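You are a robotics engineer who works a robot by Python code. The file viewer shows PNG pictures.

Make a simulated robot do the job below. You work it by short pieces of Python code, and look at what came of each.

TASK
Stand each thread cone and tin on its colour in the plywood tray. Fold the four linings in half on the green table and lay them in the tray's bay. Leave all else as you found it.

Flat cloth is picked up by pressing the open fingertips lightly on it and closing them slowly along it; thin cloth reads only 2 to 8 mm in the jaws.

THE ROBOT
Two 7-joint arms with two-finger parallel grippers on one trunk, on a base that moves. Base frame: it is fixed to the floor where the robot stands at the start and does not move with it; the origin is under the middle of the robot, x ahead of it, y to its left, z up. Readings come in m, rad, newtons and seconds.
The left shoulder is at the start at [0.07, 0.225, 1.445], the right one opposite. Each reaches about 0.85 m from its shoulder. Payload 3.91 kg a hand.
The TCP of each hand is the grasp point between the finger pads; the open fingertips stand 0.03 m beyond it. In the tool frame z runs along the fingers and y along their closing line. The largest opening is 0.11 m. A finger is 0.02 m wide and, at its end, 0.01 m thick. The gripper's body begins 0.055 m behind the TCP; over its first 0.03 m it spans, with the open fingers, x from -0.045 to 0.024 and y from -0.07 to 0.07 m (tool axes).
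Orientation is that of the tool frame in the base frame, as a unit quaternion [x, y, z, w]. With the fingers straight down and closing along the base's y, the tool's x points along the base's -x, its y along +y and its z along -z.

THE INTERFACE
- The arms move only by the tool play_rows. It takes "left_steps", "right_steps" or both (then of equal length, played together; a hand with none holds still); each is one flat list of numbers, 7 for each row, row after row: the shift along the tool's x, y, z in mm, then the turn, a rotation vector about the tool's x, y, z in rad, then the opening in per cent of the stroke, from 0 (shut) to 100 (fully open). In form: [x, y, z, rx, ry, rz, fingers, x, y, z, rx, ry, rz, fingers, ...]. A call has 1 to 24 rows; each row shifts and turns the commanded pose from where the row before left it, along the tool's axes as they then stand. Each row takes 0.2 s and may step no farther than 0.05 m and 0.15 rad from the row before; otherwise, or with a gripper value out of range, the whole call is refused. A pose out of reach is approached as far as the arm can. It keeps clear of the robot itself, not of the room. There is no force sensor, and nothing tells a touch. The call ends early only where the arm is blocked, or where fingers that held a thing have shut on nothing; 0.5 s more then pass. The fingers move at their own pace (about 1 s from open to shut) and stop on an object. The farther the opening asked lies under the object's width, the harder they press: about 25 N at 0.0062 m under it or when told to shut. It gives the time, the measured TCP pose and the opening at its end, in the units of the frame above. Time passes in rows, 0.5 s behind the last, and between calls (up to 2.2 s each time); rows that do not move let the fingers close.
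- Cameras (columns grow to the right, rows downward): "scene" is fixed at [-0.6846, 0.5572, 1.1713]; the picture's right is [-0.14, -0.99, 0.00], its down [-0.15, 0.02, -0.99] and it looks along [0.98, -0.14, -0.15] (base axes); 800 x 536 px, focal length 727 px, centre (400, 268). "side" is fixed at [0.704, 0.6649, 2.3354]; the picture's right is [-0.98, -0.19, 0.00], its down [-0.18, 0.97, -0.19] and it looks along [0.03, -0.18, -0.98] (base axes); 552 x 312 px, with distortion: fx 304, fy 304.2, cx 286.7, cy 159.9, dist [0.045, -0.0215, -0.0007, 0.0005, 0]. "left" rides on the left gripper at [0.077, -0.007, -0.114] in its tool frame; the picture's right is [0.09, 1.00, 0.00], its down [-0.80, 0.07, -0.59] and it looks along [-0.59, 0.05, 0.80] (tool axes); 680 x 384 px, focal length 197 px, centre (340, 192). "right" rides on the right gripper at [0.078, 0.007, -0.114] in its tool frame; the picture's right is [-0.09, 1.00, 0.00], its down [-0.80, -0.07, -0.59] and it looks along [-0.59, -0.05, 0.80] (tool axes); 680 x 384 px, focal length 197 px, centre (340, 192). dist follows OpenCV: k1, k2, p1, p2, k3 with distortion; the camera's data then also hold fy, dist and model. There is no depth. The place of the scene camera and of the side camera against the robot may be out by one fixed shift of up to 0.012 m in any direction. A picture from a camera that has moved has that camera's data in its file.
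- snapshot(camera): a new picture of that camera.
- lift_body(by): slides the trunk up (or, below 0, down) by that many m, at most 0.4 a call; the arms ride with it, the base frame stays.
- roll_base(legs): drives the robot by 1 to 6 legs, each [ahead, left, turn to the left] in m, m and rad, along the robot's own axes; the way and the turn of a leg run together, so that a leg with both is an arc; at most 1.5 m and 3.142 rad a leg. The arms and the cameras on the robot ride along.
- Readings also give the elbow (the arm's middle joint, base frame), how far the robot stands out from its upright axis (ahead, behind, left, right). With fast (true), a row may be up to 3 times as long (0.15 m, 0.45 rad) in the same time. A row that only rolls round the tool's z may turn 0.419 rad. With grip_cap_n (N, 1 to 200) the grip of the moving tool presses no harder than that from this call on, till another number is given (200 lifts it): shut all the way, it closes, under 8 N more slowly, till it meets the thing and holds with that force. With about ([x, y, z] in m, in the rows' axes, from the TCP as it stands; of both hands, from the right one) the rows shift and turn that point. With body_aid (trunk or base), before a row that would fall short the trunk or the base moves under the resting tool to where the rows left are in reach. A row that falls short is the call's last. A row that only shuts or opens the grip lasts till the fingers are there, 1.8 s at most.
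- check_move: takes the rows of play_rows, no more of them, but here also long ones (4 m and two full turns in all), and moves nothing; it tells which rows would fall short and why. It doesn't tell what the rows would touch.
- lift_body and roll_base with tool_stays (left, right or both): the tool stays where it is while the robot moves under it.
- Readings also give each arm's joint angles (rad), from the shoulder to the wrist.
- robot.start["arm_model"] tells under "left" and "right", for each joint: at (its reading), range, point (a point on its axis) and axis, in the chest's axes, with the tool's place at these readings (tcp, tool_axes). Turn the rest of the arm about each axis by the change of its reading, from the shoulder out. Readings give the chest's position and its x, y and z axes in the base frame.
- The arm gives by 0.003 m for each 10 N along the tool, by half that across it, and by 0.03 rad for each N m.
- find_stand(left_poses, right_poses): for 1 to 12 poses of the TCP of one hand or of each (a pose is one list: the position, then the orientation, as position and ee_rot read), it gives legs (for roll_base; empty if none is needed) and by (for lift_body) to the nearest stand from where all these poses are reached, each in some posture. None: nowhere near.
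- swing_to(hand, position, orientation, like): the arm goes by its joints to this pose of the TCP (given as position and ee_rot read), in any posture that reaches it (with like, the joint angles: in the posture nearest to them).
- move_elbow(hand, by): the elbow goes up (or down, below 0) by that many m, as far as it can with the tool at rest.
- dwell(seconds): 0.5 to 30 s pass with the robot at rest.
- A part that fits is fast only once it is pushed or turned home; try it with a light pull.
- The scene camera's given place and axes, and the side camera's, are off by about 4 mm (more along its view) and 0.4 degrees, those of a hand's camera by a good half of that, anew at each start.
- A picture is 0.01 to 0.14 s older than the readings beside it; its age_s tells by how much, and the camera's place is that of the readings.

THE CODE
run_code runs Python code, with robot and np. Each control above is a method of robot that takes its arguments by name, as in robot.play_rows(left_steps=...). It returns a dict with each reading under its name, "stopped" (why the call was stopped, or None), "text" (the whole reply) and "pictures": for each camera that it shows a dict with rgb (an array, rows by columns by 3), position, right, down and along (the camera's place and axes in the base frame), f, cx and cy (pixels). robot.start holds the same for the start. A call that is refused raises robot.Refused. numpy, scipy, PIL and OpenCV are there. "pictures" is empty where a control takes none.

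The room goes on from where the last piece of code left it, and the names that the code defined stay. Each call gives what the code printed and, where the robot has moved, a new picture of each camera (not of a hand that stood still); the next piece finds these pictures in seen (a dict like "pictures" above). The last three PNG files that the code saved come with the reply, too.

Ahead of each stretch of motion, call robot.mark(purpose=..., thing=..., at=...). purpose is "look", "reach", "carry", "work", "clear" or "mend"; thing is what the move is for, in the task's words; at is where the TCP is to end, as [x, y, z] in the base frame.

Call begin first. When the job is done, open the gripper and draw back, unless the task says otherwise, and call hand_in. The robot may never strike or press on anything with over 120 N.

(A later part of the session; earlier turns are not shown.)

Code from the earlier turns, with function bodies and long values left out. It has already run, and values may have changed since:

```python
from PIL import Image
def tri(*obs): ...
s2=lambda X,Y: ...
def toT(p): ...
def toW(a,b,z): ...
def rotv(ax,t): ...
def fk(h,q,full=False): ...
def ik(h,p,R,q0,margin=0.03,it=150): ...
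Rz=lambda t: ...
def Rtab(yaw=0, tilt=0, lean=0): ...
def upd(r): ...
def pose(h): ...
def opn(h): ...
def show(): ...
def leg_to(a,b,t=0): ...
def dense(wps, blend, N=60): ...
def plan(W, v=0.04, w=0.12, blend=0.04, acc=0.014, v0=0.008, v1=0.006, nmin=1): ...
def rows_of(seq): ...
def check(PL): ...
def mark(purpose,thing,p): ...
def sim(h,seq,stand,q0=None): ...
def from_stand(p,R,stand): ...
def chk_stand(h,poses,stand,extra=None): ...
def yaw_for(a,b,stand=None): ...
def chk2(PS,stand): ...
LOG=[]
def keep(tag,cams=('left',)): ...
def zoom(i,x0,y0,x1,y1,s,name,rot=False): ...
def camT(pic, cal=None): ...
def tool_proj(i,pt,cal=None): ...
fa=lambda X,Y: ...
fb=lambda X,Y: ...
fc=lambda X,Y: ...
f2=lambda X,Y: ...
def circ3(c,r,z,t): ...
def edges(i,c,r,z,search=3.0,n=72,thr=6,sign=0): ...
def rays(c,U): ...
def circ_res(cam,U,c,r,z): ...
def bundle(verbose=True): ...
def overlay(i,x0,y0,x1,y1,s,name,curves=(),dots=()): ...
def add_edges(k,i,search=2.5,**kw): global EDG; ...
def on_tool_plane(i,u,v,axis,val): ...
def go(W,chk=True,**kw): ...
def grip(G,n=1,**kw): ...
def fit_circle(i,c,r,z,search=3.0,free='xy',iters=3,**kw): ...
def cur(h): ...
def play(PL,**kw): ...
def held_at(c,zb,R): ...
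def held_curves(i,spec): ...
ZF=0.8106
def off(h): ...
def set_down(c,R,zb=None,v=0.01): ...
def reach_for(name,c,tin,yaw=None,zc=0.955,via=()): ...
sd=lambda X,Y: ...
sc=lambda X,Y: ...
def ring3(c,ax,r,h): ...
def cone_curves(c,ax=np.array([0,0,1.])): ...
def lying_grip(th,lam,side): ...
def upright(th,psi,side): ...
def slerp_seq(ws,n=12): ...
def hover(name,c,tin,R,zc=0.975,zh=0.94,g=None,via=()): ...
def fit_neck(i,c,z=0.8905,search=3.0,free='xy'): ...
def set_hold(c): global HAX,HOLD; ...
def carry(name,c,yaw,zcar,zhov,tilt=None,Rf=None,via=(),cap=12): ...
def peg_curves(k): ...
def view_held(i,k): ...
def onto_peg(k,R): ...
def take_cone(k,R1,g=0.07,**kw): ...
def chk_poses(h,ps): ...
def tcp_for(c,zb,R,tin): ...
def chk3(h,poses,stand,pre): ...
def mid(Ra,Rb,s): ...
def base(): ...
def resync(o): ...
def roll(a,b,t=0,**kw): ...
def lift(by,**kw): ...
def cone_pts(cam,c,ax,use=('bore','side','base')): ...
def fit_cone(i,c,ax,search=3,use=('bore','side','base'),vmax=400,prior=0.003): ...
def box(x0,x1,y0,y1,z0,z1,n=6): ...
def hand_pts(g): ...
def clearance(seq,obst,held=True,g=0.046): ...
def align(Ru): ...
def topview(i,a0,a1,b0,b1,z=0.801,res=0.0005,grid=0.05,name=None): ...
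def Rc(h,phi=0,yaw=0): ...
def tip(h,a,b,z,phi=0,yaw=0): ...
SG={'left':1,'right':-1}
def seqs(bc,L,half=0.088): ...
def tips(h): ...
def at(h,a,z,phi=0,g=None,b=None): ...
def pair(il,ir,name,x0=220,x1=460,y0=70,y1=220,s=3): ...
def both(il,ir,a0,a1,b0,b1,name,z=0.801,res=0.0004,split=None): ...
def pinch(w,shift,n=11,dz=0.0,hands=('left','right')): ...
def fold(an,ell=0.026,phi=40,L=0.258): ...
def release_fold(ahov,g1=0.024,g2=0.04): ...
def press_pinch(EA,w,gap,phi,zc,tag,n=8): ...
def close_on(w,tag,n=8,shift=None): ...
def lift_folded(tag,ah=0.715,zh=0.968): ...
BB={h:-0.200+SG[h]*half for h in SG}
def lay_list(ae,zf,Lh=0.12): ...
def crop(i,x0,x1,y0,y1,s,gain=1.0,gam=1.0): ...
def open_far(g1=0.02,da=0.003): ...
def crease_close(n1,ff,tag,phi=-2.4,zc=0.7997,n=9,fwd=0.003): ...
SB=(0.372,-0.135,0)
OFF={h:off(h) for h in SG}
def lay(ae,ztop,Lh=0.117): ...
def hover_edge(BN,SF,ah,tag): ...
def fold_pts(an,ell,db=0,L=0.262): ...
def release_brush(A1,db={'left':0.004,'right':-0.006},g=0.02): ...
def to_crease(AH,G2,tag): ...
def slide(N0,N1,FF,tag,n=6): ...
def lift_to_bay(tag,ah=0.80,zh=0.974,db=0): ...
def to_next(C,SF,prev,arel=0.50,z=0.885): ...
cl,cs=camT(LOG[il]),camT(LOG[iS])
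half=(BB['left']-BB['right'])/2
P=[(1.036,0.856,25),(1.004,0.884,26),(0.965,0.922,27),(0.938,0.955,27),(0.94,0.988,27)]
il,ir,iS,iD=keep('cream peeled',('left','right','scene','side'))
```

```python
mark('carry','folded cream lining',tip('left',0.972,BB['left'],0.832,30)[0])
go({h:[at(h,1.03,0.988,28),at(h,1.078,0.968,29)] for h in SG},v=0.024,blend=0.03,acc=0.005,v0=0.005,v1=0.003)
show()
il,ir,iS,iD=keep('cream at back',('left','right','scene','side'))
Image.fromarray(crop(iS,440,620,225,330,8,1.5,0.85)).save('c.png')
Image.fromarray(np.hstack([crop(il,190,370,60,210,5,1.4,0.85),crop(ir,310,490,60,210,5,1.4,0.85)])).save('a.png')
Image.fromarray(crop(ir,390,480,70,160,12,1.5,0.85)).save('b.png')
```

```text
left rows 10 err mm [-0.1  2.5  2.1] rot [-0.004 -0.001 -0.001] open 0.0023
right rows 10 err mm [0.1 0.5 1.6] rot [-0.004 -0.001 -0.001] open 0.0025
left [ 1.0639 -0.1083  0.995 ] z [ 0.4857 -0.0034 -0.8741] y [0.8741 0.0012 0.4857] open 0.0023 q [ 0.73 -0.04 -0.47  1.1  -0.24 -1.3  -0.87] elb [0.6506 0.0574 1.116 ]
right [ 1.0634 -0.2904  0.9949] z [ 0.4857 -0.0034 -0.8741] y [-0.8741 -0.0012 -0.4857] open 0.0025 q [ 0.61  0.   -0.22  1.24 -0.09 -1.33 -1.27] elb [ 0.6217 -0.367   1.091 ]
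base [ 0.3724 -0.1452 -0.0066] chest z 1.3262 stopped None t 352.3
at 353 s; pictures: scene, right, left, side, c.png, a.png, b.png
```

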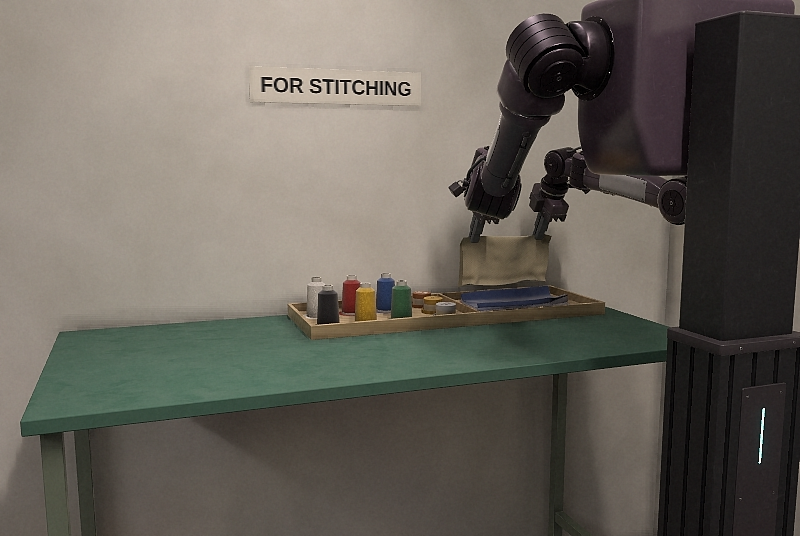

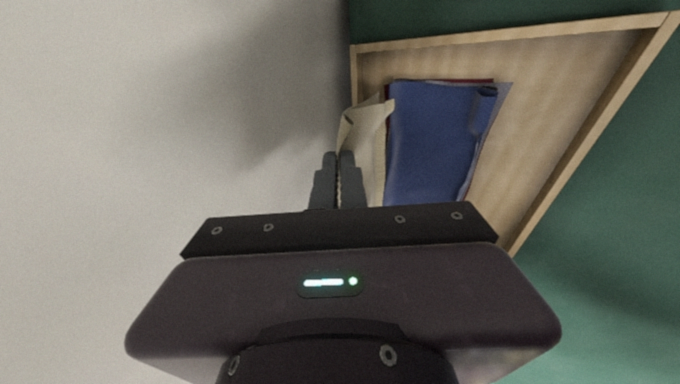

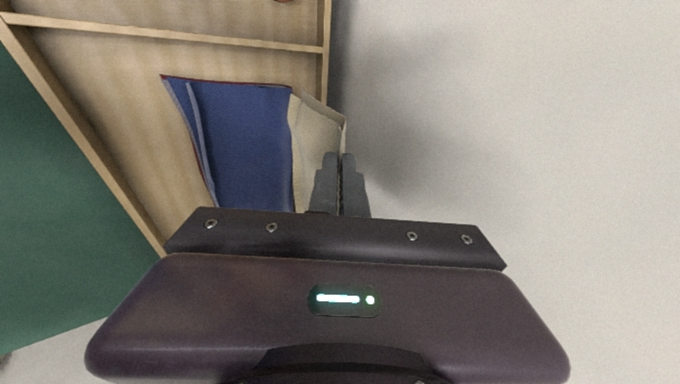

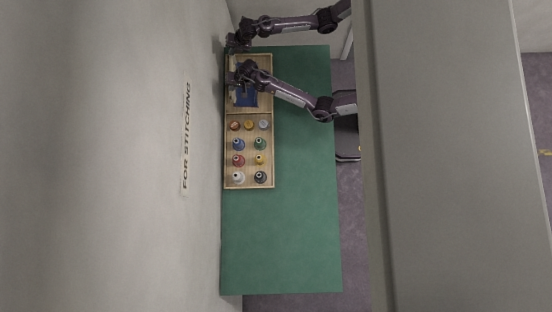

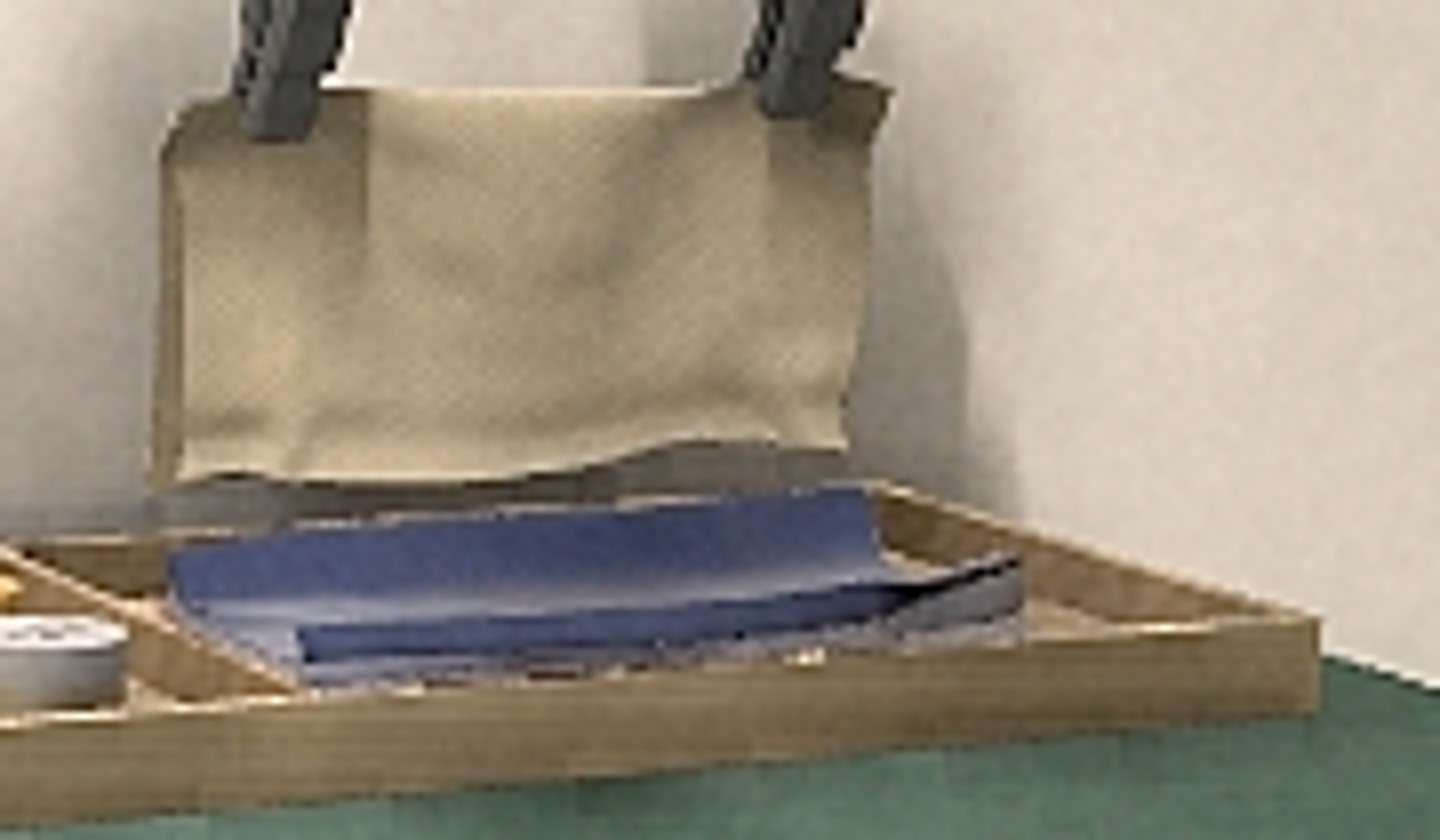

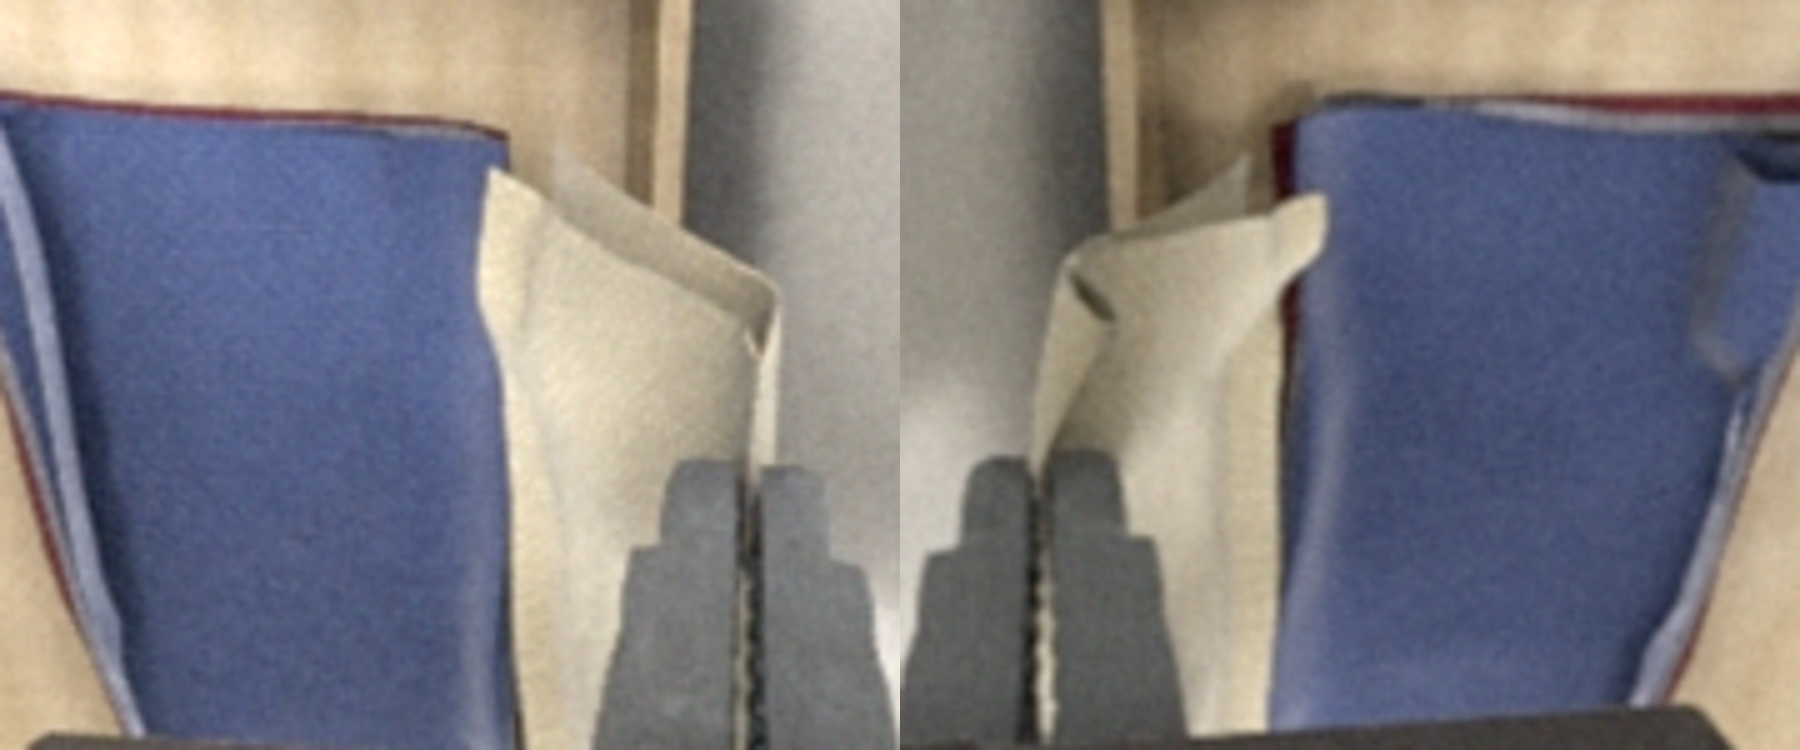

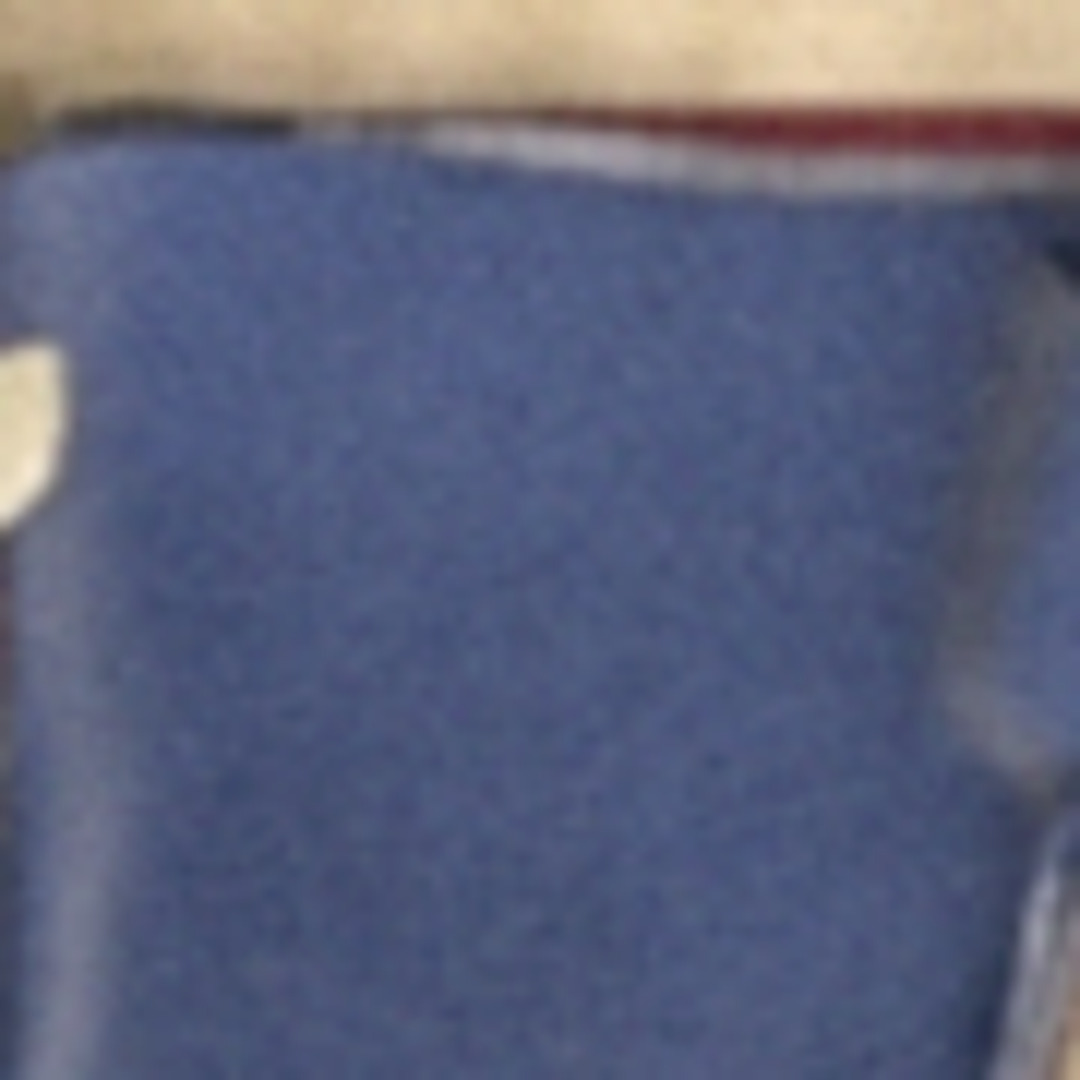

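```python
Image.fromarray(crop(ir,455,525,70,140,15,1.6,0.85)).save('a.png')
Image.fromarray(crop(il,150,220,65,135,15,1.6,0.85)).save('c.png')
both(il,ir,0.92,1.14,-0.36,-0.04,'b.png',z=ZF+0.010,res=0.0003)
cr1,cl1,cs1=camT(LOG[ir]),camT(LOG[il]),camT(LOG[iS]);cr0,cl0=camT(LOG[ir-4]),camT(LOG[il-4])
print('blue crease right end',tri((cr0,260+(1158-900)/6,60+140/6),(cs1,440+862/8,225+490/8)))
print('blue crease left end',tri((cl0,270+642/6,60+168/6),(cs1,440+170/8,225+552/8)))
print('cream near R',tri((cr1,310+(1325-900)/5,60+197/5),(cs1,440+847/8,225+448/8)))
print('cream far R',tri((cr1,310+(1250-900)/5,60+152/5),(cs1,440+825/8,225+448/8)))
print('cream near L',tri((cl1,190+490/5,60+168/5),(cs1,440+180/8,225+478/8)))
print('cream far L',tri((cl1,190+555/5,60+150/5),(cs1,440+150/8,225+492/8)))
print(tips('left'),tips('right'))
```

```text
blue crease right end (array([ 1.0782, -0.3266,  0.8396]), [0.0001, 0.0001])
blue crease left end (array([ 1.0813, -0.0789,  0.8344]), [0.0001, 0.0001])
cream near R (array([ 1.067 , -0.3135,  0.8562]), [0.0, 0.0])
cream far R (array([ 1.0879, -0.3202,  0.8517]), [0.002, 0.002])
cream near L (array([ 1.0716, -0.0779,  0.8597]), [0.0005, 0.0005])
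cream far L (array([ 1.0891, -0.0757,  0.8525]), [0.0005, 0.0005])
[ 1.0785 -0.1084  0.9688] [ 1.078  -0.2905  0.9687]
at 353 s; pictures: a.png, c.png, b.png
```

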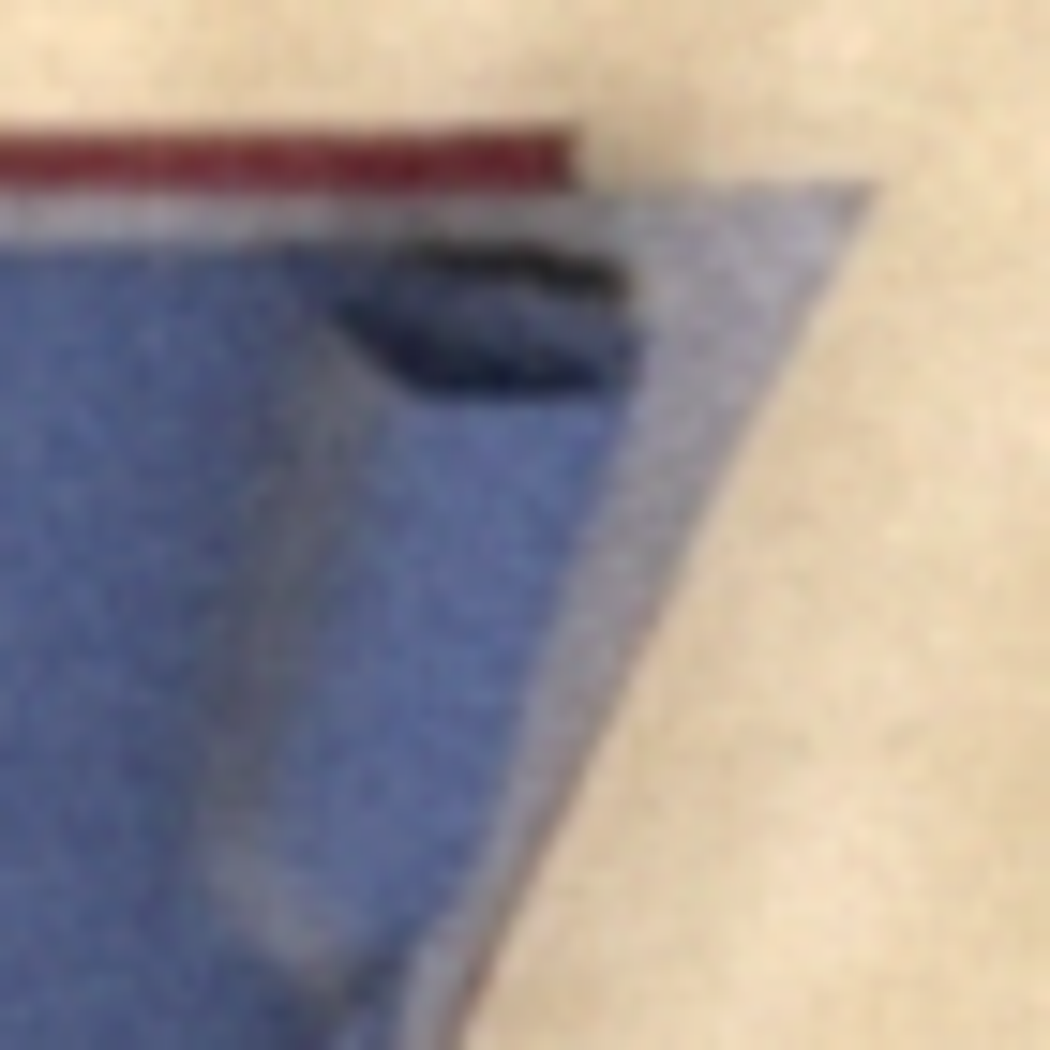

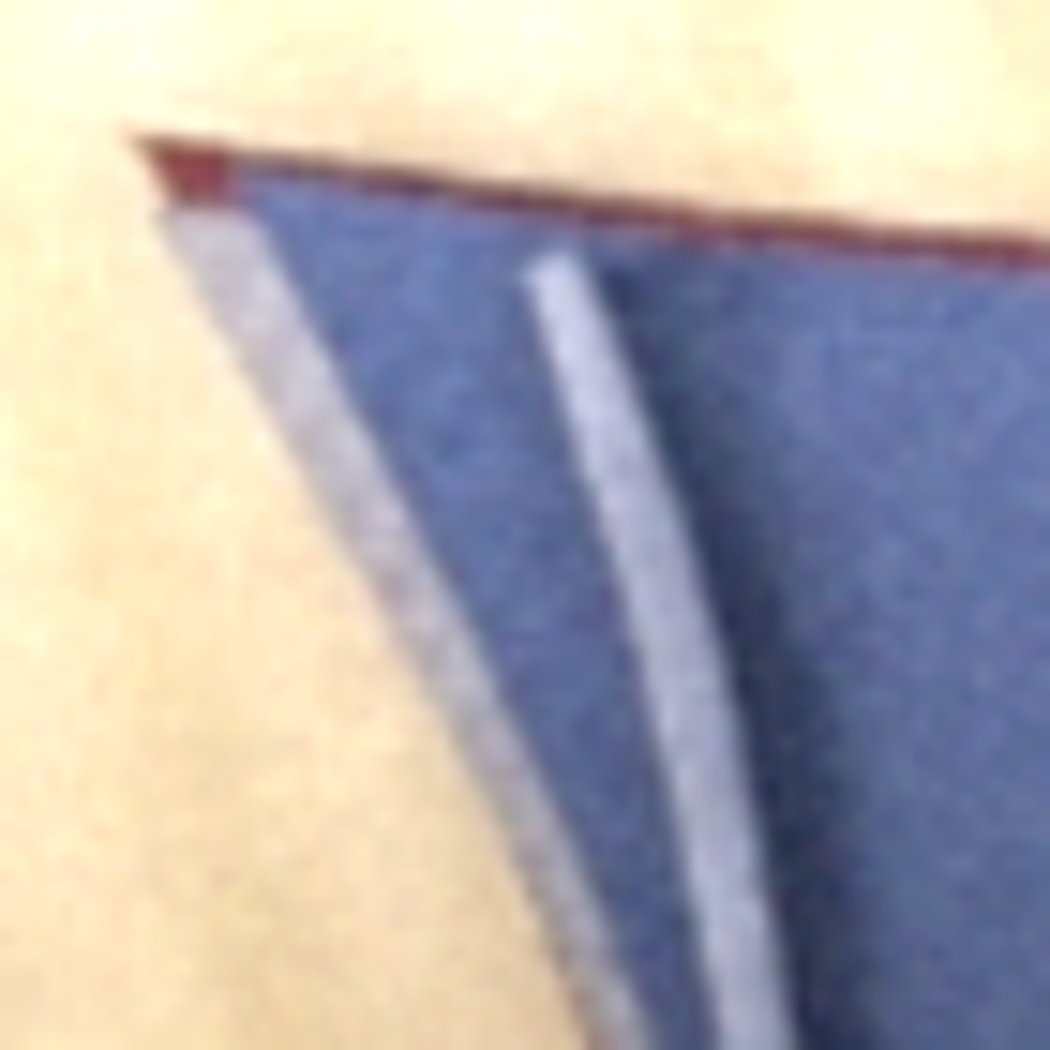

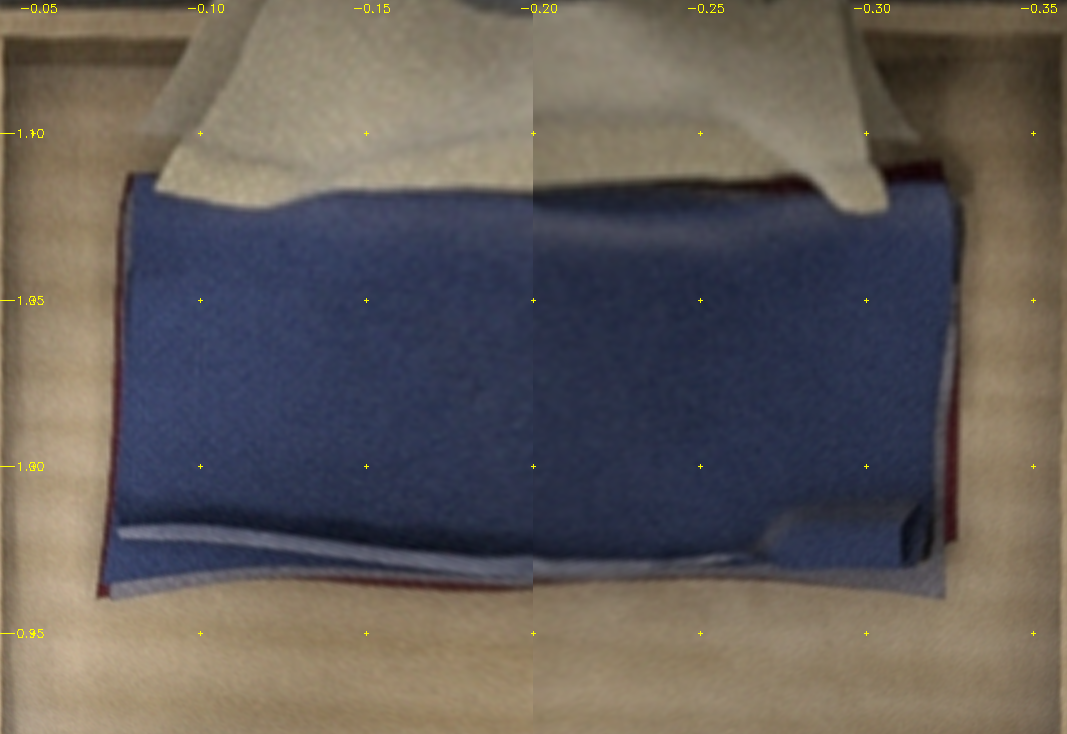

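```python
P=[(1.080,0.949,30),(1.056,0.931,30),(1.019,0.894,31),(0.989,0.857,32),(0.975,0.837,33),(0.961,0.831,33)]
go({h:[at(h,*p) for p in P] for h in SG},v=[0.012,0.014,0.016,0.016,0.012,0.009],blend=0.014,acc=0.005,v0=0.004,v1=0.003)
show()
il,ir,iS,iD=keep('cream relaid',('left','right','scene','side'))
Image.fromarray(np.hstack([crop(il,280,460,80,220,5,1.1,0.9),crop(ir,220,400,80,220,5,1.1,0.9)])).save('a.png')
both(il,ir,0.87,1.14,-0.38,-0.02,'b.png',z=ZF+0.016,res=0.0004)
Image.fromarray(crop(iS,450,590,270,325,11,1.3,0.85)).save('c.png')
```

```text
left rows 15 err mm [-0.3  2.8  1.5] rot [-0.003  0.005  0.001] open 0.0023
right rows 15 err mm [0.6 0.9 1.1] rot [-0.002  0.001 -0.001] open 0.0023
left [ 0.9449 -0.1079  0.8564] z [ 0.5402 -0.0023 -0.8415] y [0.8415 0.0028 0.5402] open 0.0023 q [ 0.38  0.18 -0.79  1.36  0.03 -1.1  -0.78] elb [0.5607 0.1197 1.055 ]
right [ 0.9451 -0.2901  0.8564] z [ 0.5438 -0.0022 -0.8392] y [-0.8392  0.0001 -0.5438] open 0.0023 q [ 0.16  0.15 -0.39  1.49  0.05 -1.04 -1.2 ] elb [ 0.4981 -0.409   1.035 ]
base [ 0.3706 -0.1451 -0.0066] chest z 1.3256 stopped None t 356.2
at 356 s; pictures: scene, right, left, side, a.png, b.png, c.png
```

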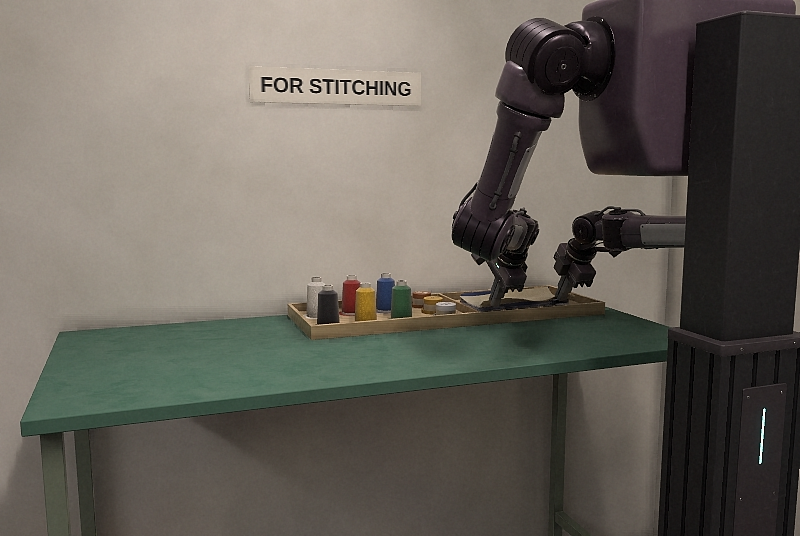

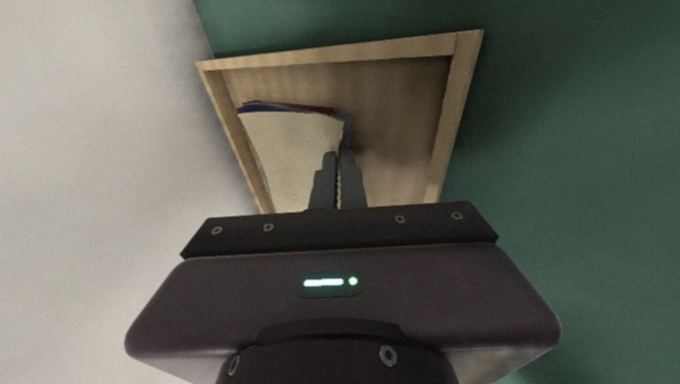

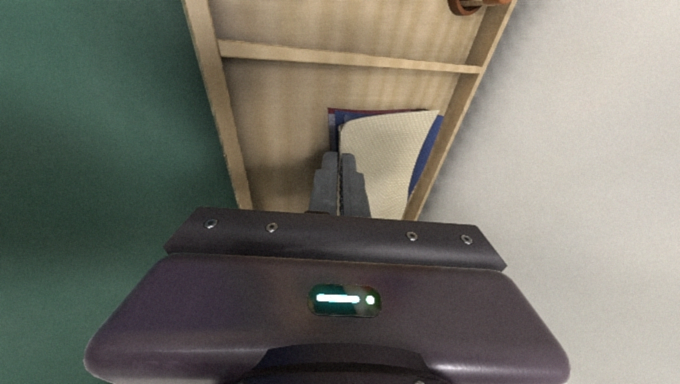

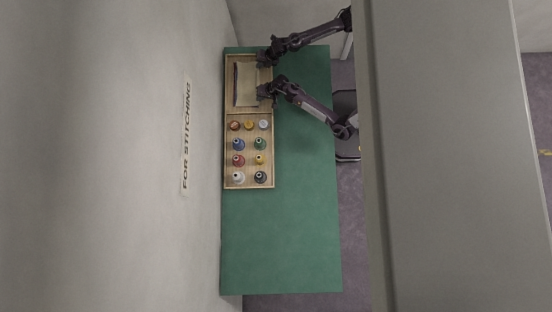

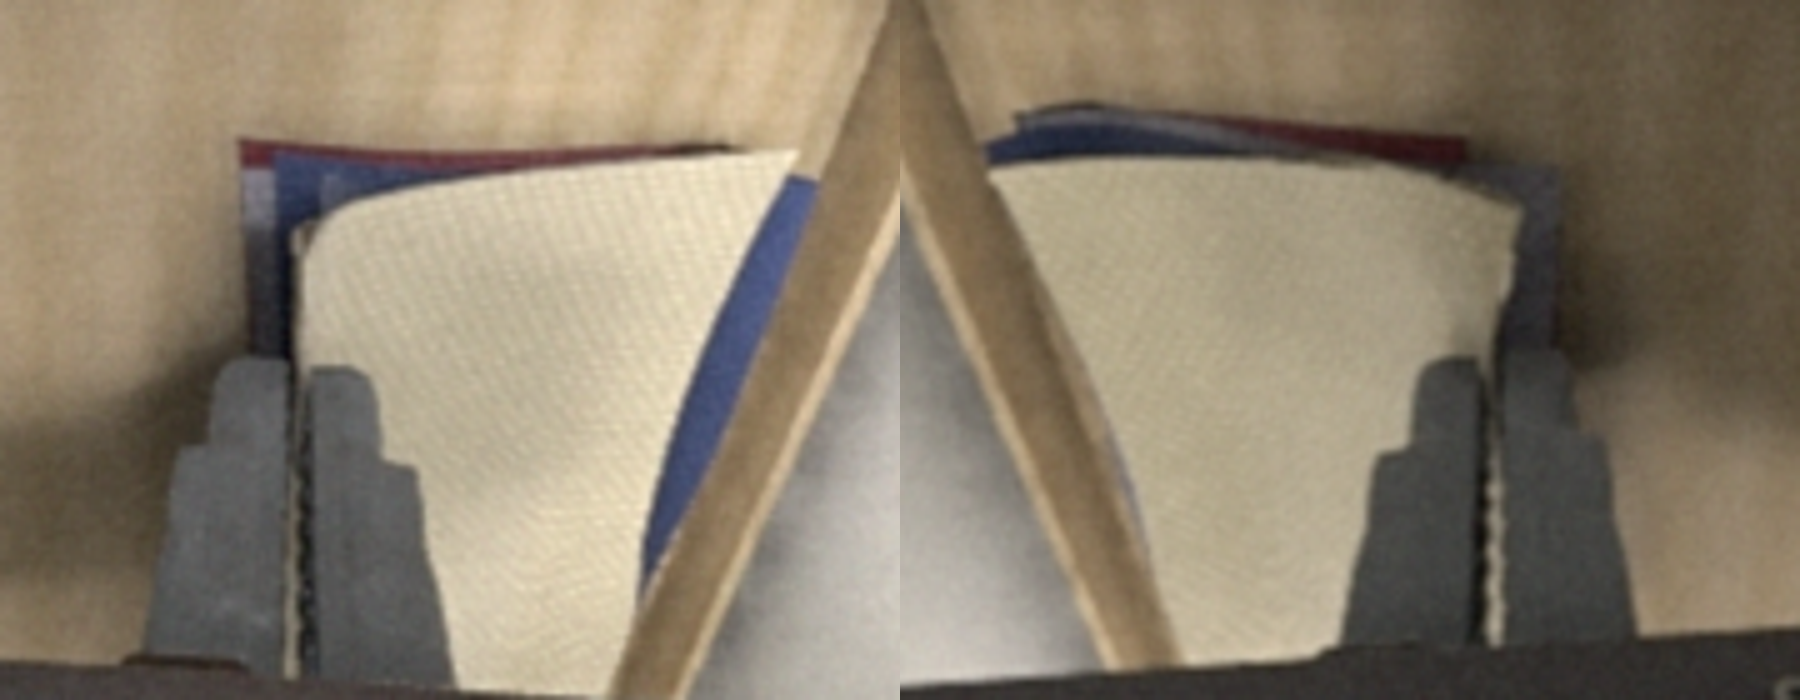

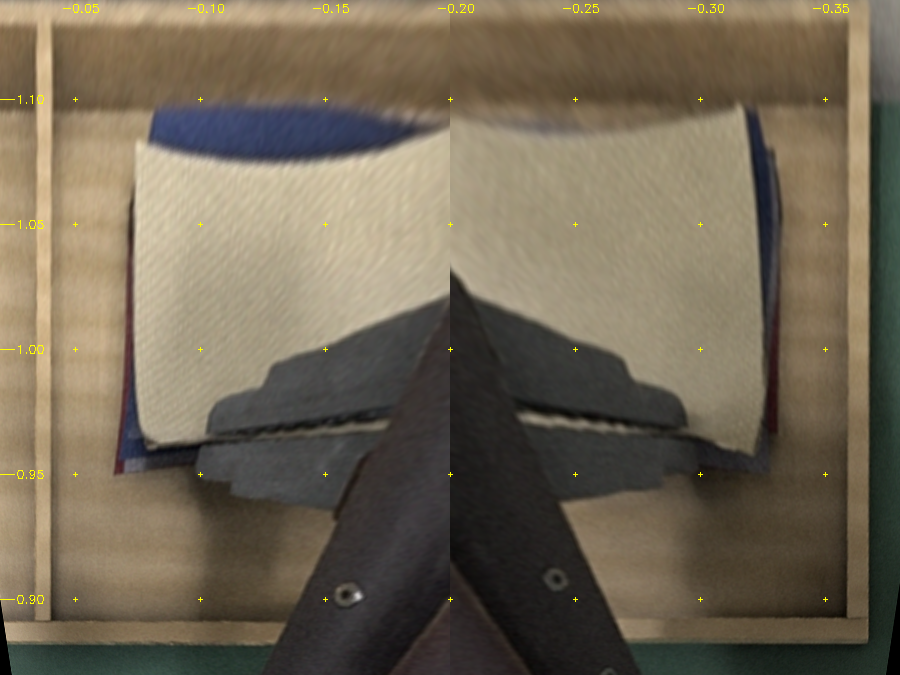

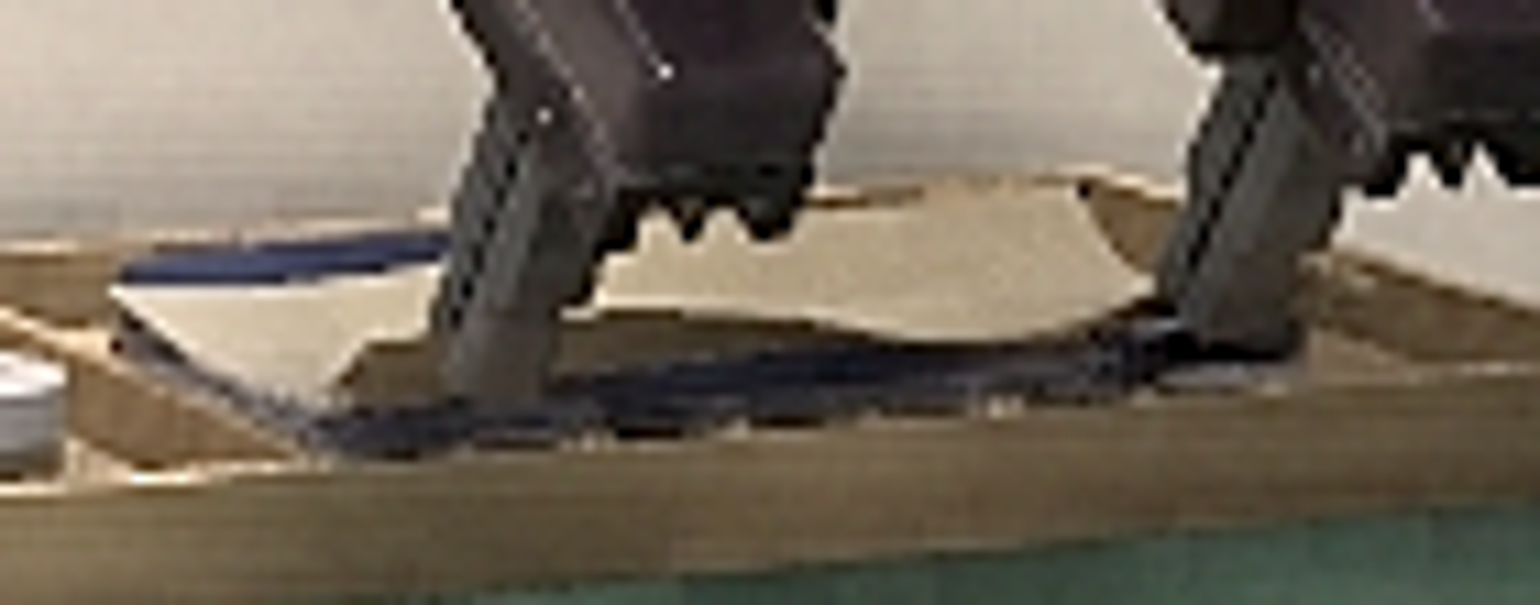

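```python
mark('clear','folded cream lining',tip('left',0.93,BB['left'],0.885,28)[0])
g=0.022;PL={};W={}
for h in SG:
    p,R,_=cur(h);PL[h]=[(p,R,0),(p,R,g),(p+[0,0,.002],R,g)]
    W[h]=[PL[h][-1],at(h,0.944,0.840,32,g),at(h,0.930,0.885,28,0.03)]
P2=plan(W,v=[0.009,0.016],blend=0.012,acc=0.005,v0=0.004,v1=0.004)
PL={h:PL[h]+P2[h][1:] for h in SG};t=check(PL);print(t);assert t.startswith('every');play(PL)
il,ir,iS,iD=keep('cream released',('left','right','scene','side'))
Image.fromarray(np.hstack([crop(il,280,460,60,200,5,1.1,0.9),crop(ir,220,400,60,200,5,1.1,0.9)])).save('a.png')
both(il,ir,0.87,1.14,-0.38,-0.02,'b.png',z=ZF+0.016,res=0.0004)
Image.fromarray(crop(iS,450,590,270,325,11,1.3,0.85)).save('c.png')
```

```text
every row is in reach
left rows 9 err mm [-0.9  3.   1.4] rot [-0.    -0.003 -0.002] open 0.0302
right rows 9 err mm [0.5 0.5 1.7] rot [ 0.002 -0.006 -0.001] open 0.0293
at 359 s; pictures: scene, right, left, side, a.png, b.png, c.png
```

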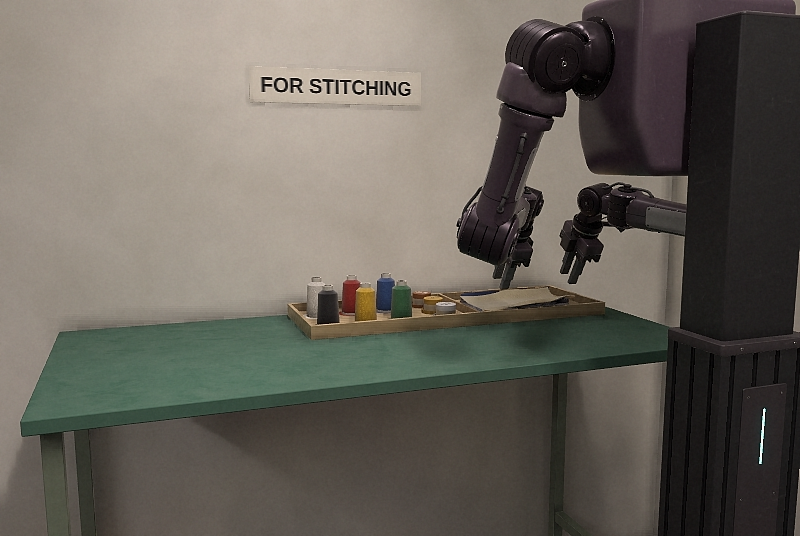

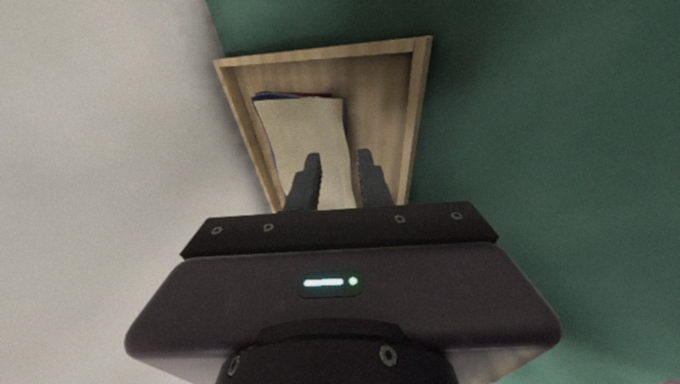

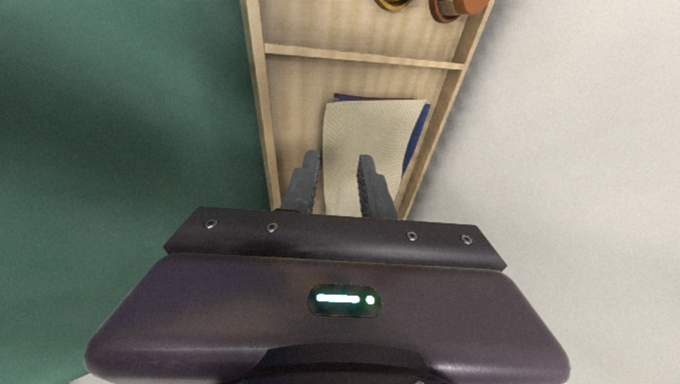

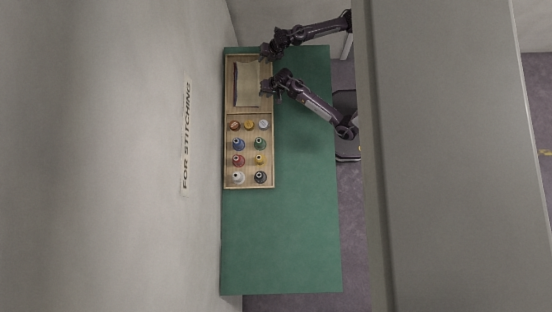

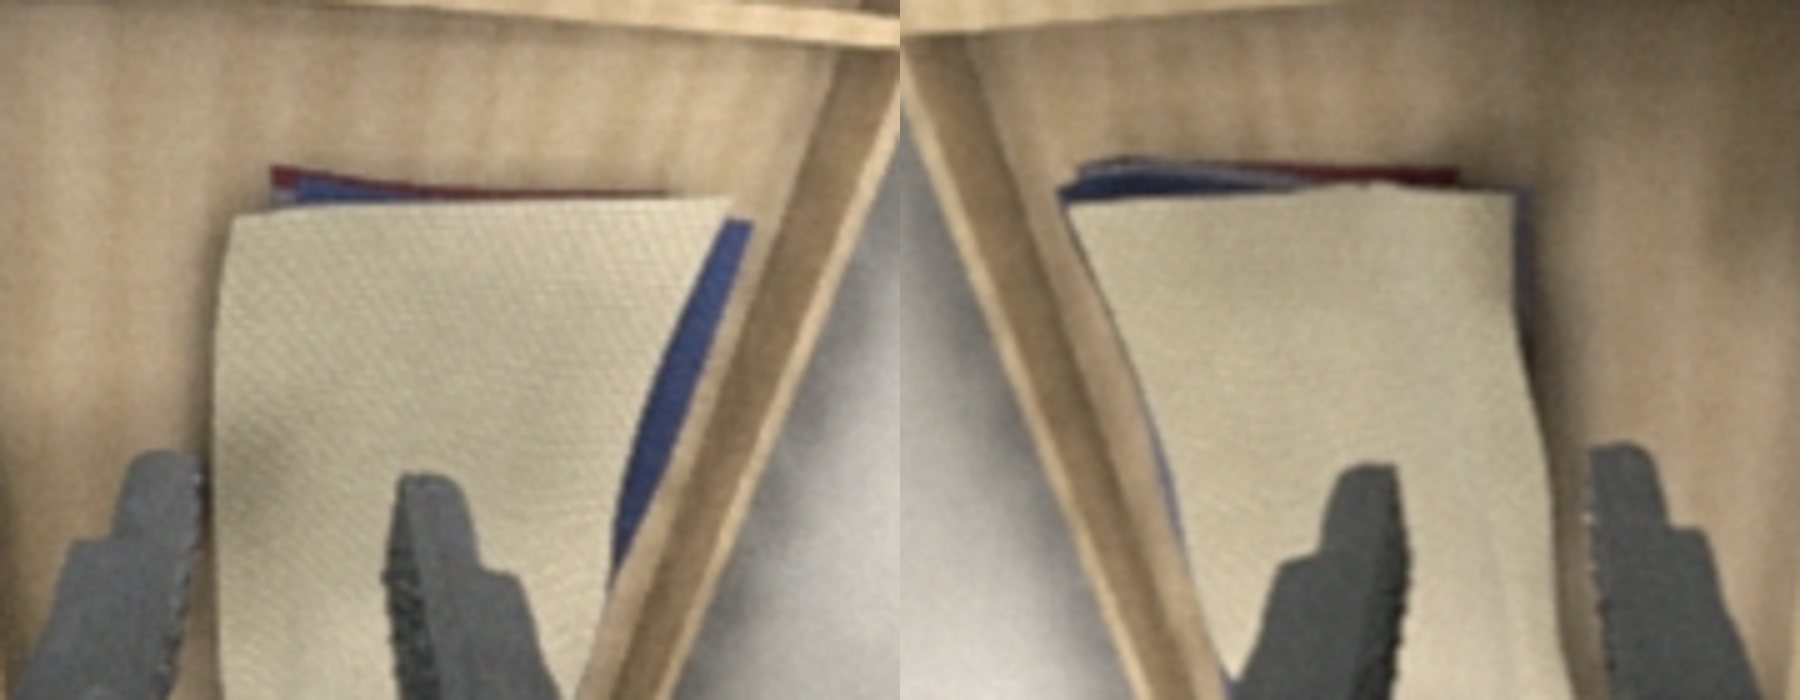

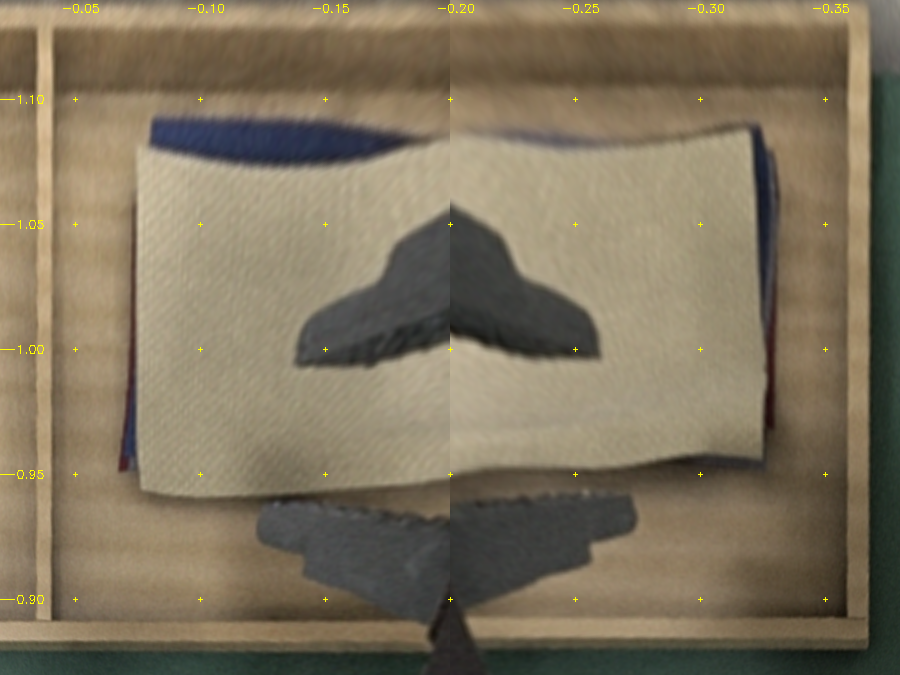

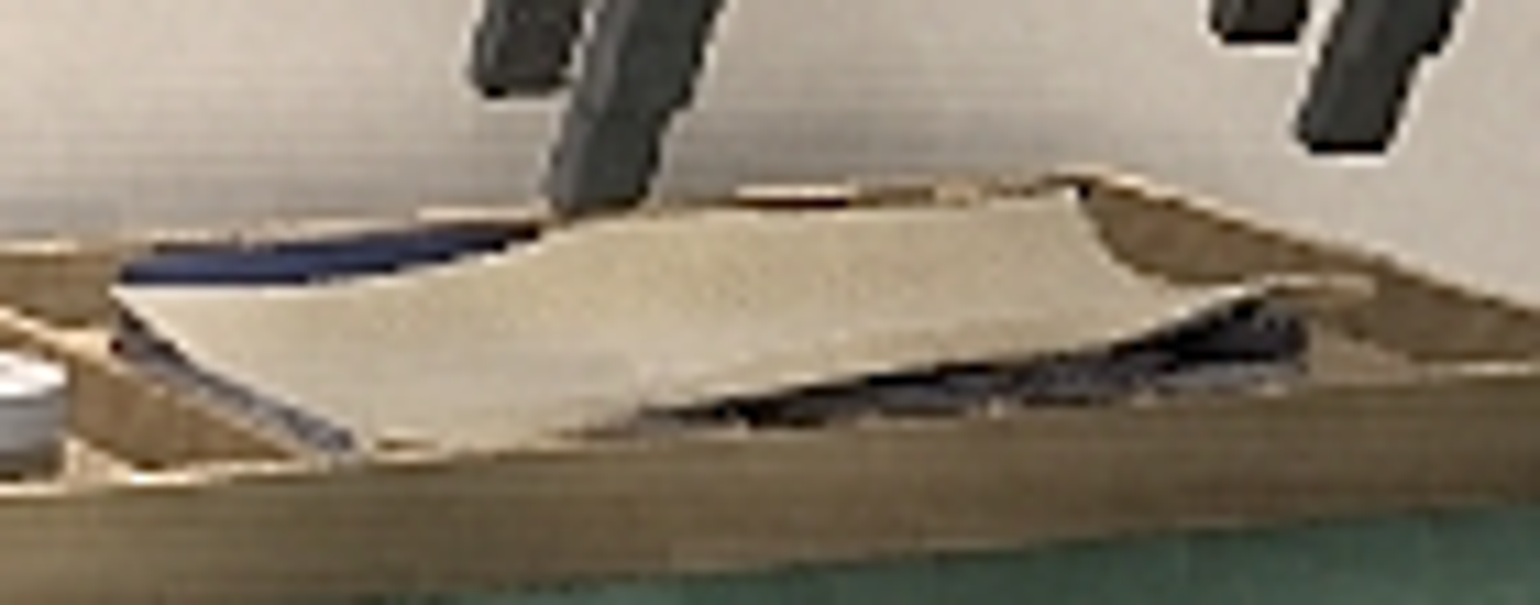

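```python
mark('clear','folded linings',tip('left',0.76,0.03,0.96,15)[0])
go({h:[at(h,0.905,0.905,25,0.07,b=BB[h]+(0.09 if h=='left' else -0.09))] for h in SG},v=0.026,acc=0.008,v0=0.006,v1=0.006)
def avg(c,n=6):
    ii=[keep('final '+c,(c,))[0] for _ in range(n)]
    LOG[ii[-1]]['rgb']=np.mean([LOG[i]['rgb'].astype(float) for i in ii],0).round().astype(np.uint8);return ii[-1]
il,ir,iS=avg('left'),avg('right'),avg('scene')
Image.fromarray(crop(il,320,440,130,215,12,1.2,0.85)).save('a.png')
Image.fromarray(crop(ir,235,355,130,215,12,1.4,0.85)).save('b.png')
Image.fromarray(crop(iS,450,520,280,320,22,1.4,0.8)).save('c.png')
```

```text
left rows 6 err mm [-0.9  3.   2. ] rot [-0.001 -0.005 -0.   ] open 0.0695
right rows 6 err mm [-0.2  1.2  1.4] rot [-0.003 -0.004  0.002] open 0.0697
at 360 s; pictures: scene, right, left, side, a.png, b.png, c.png
```

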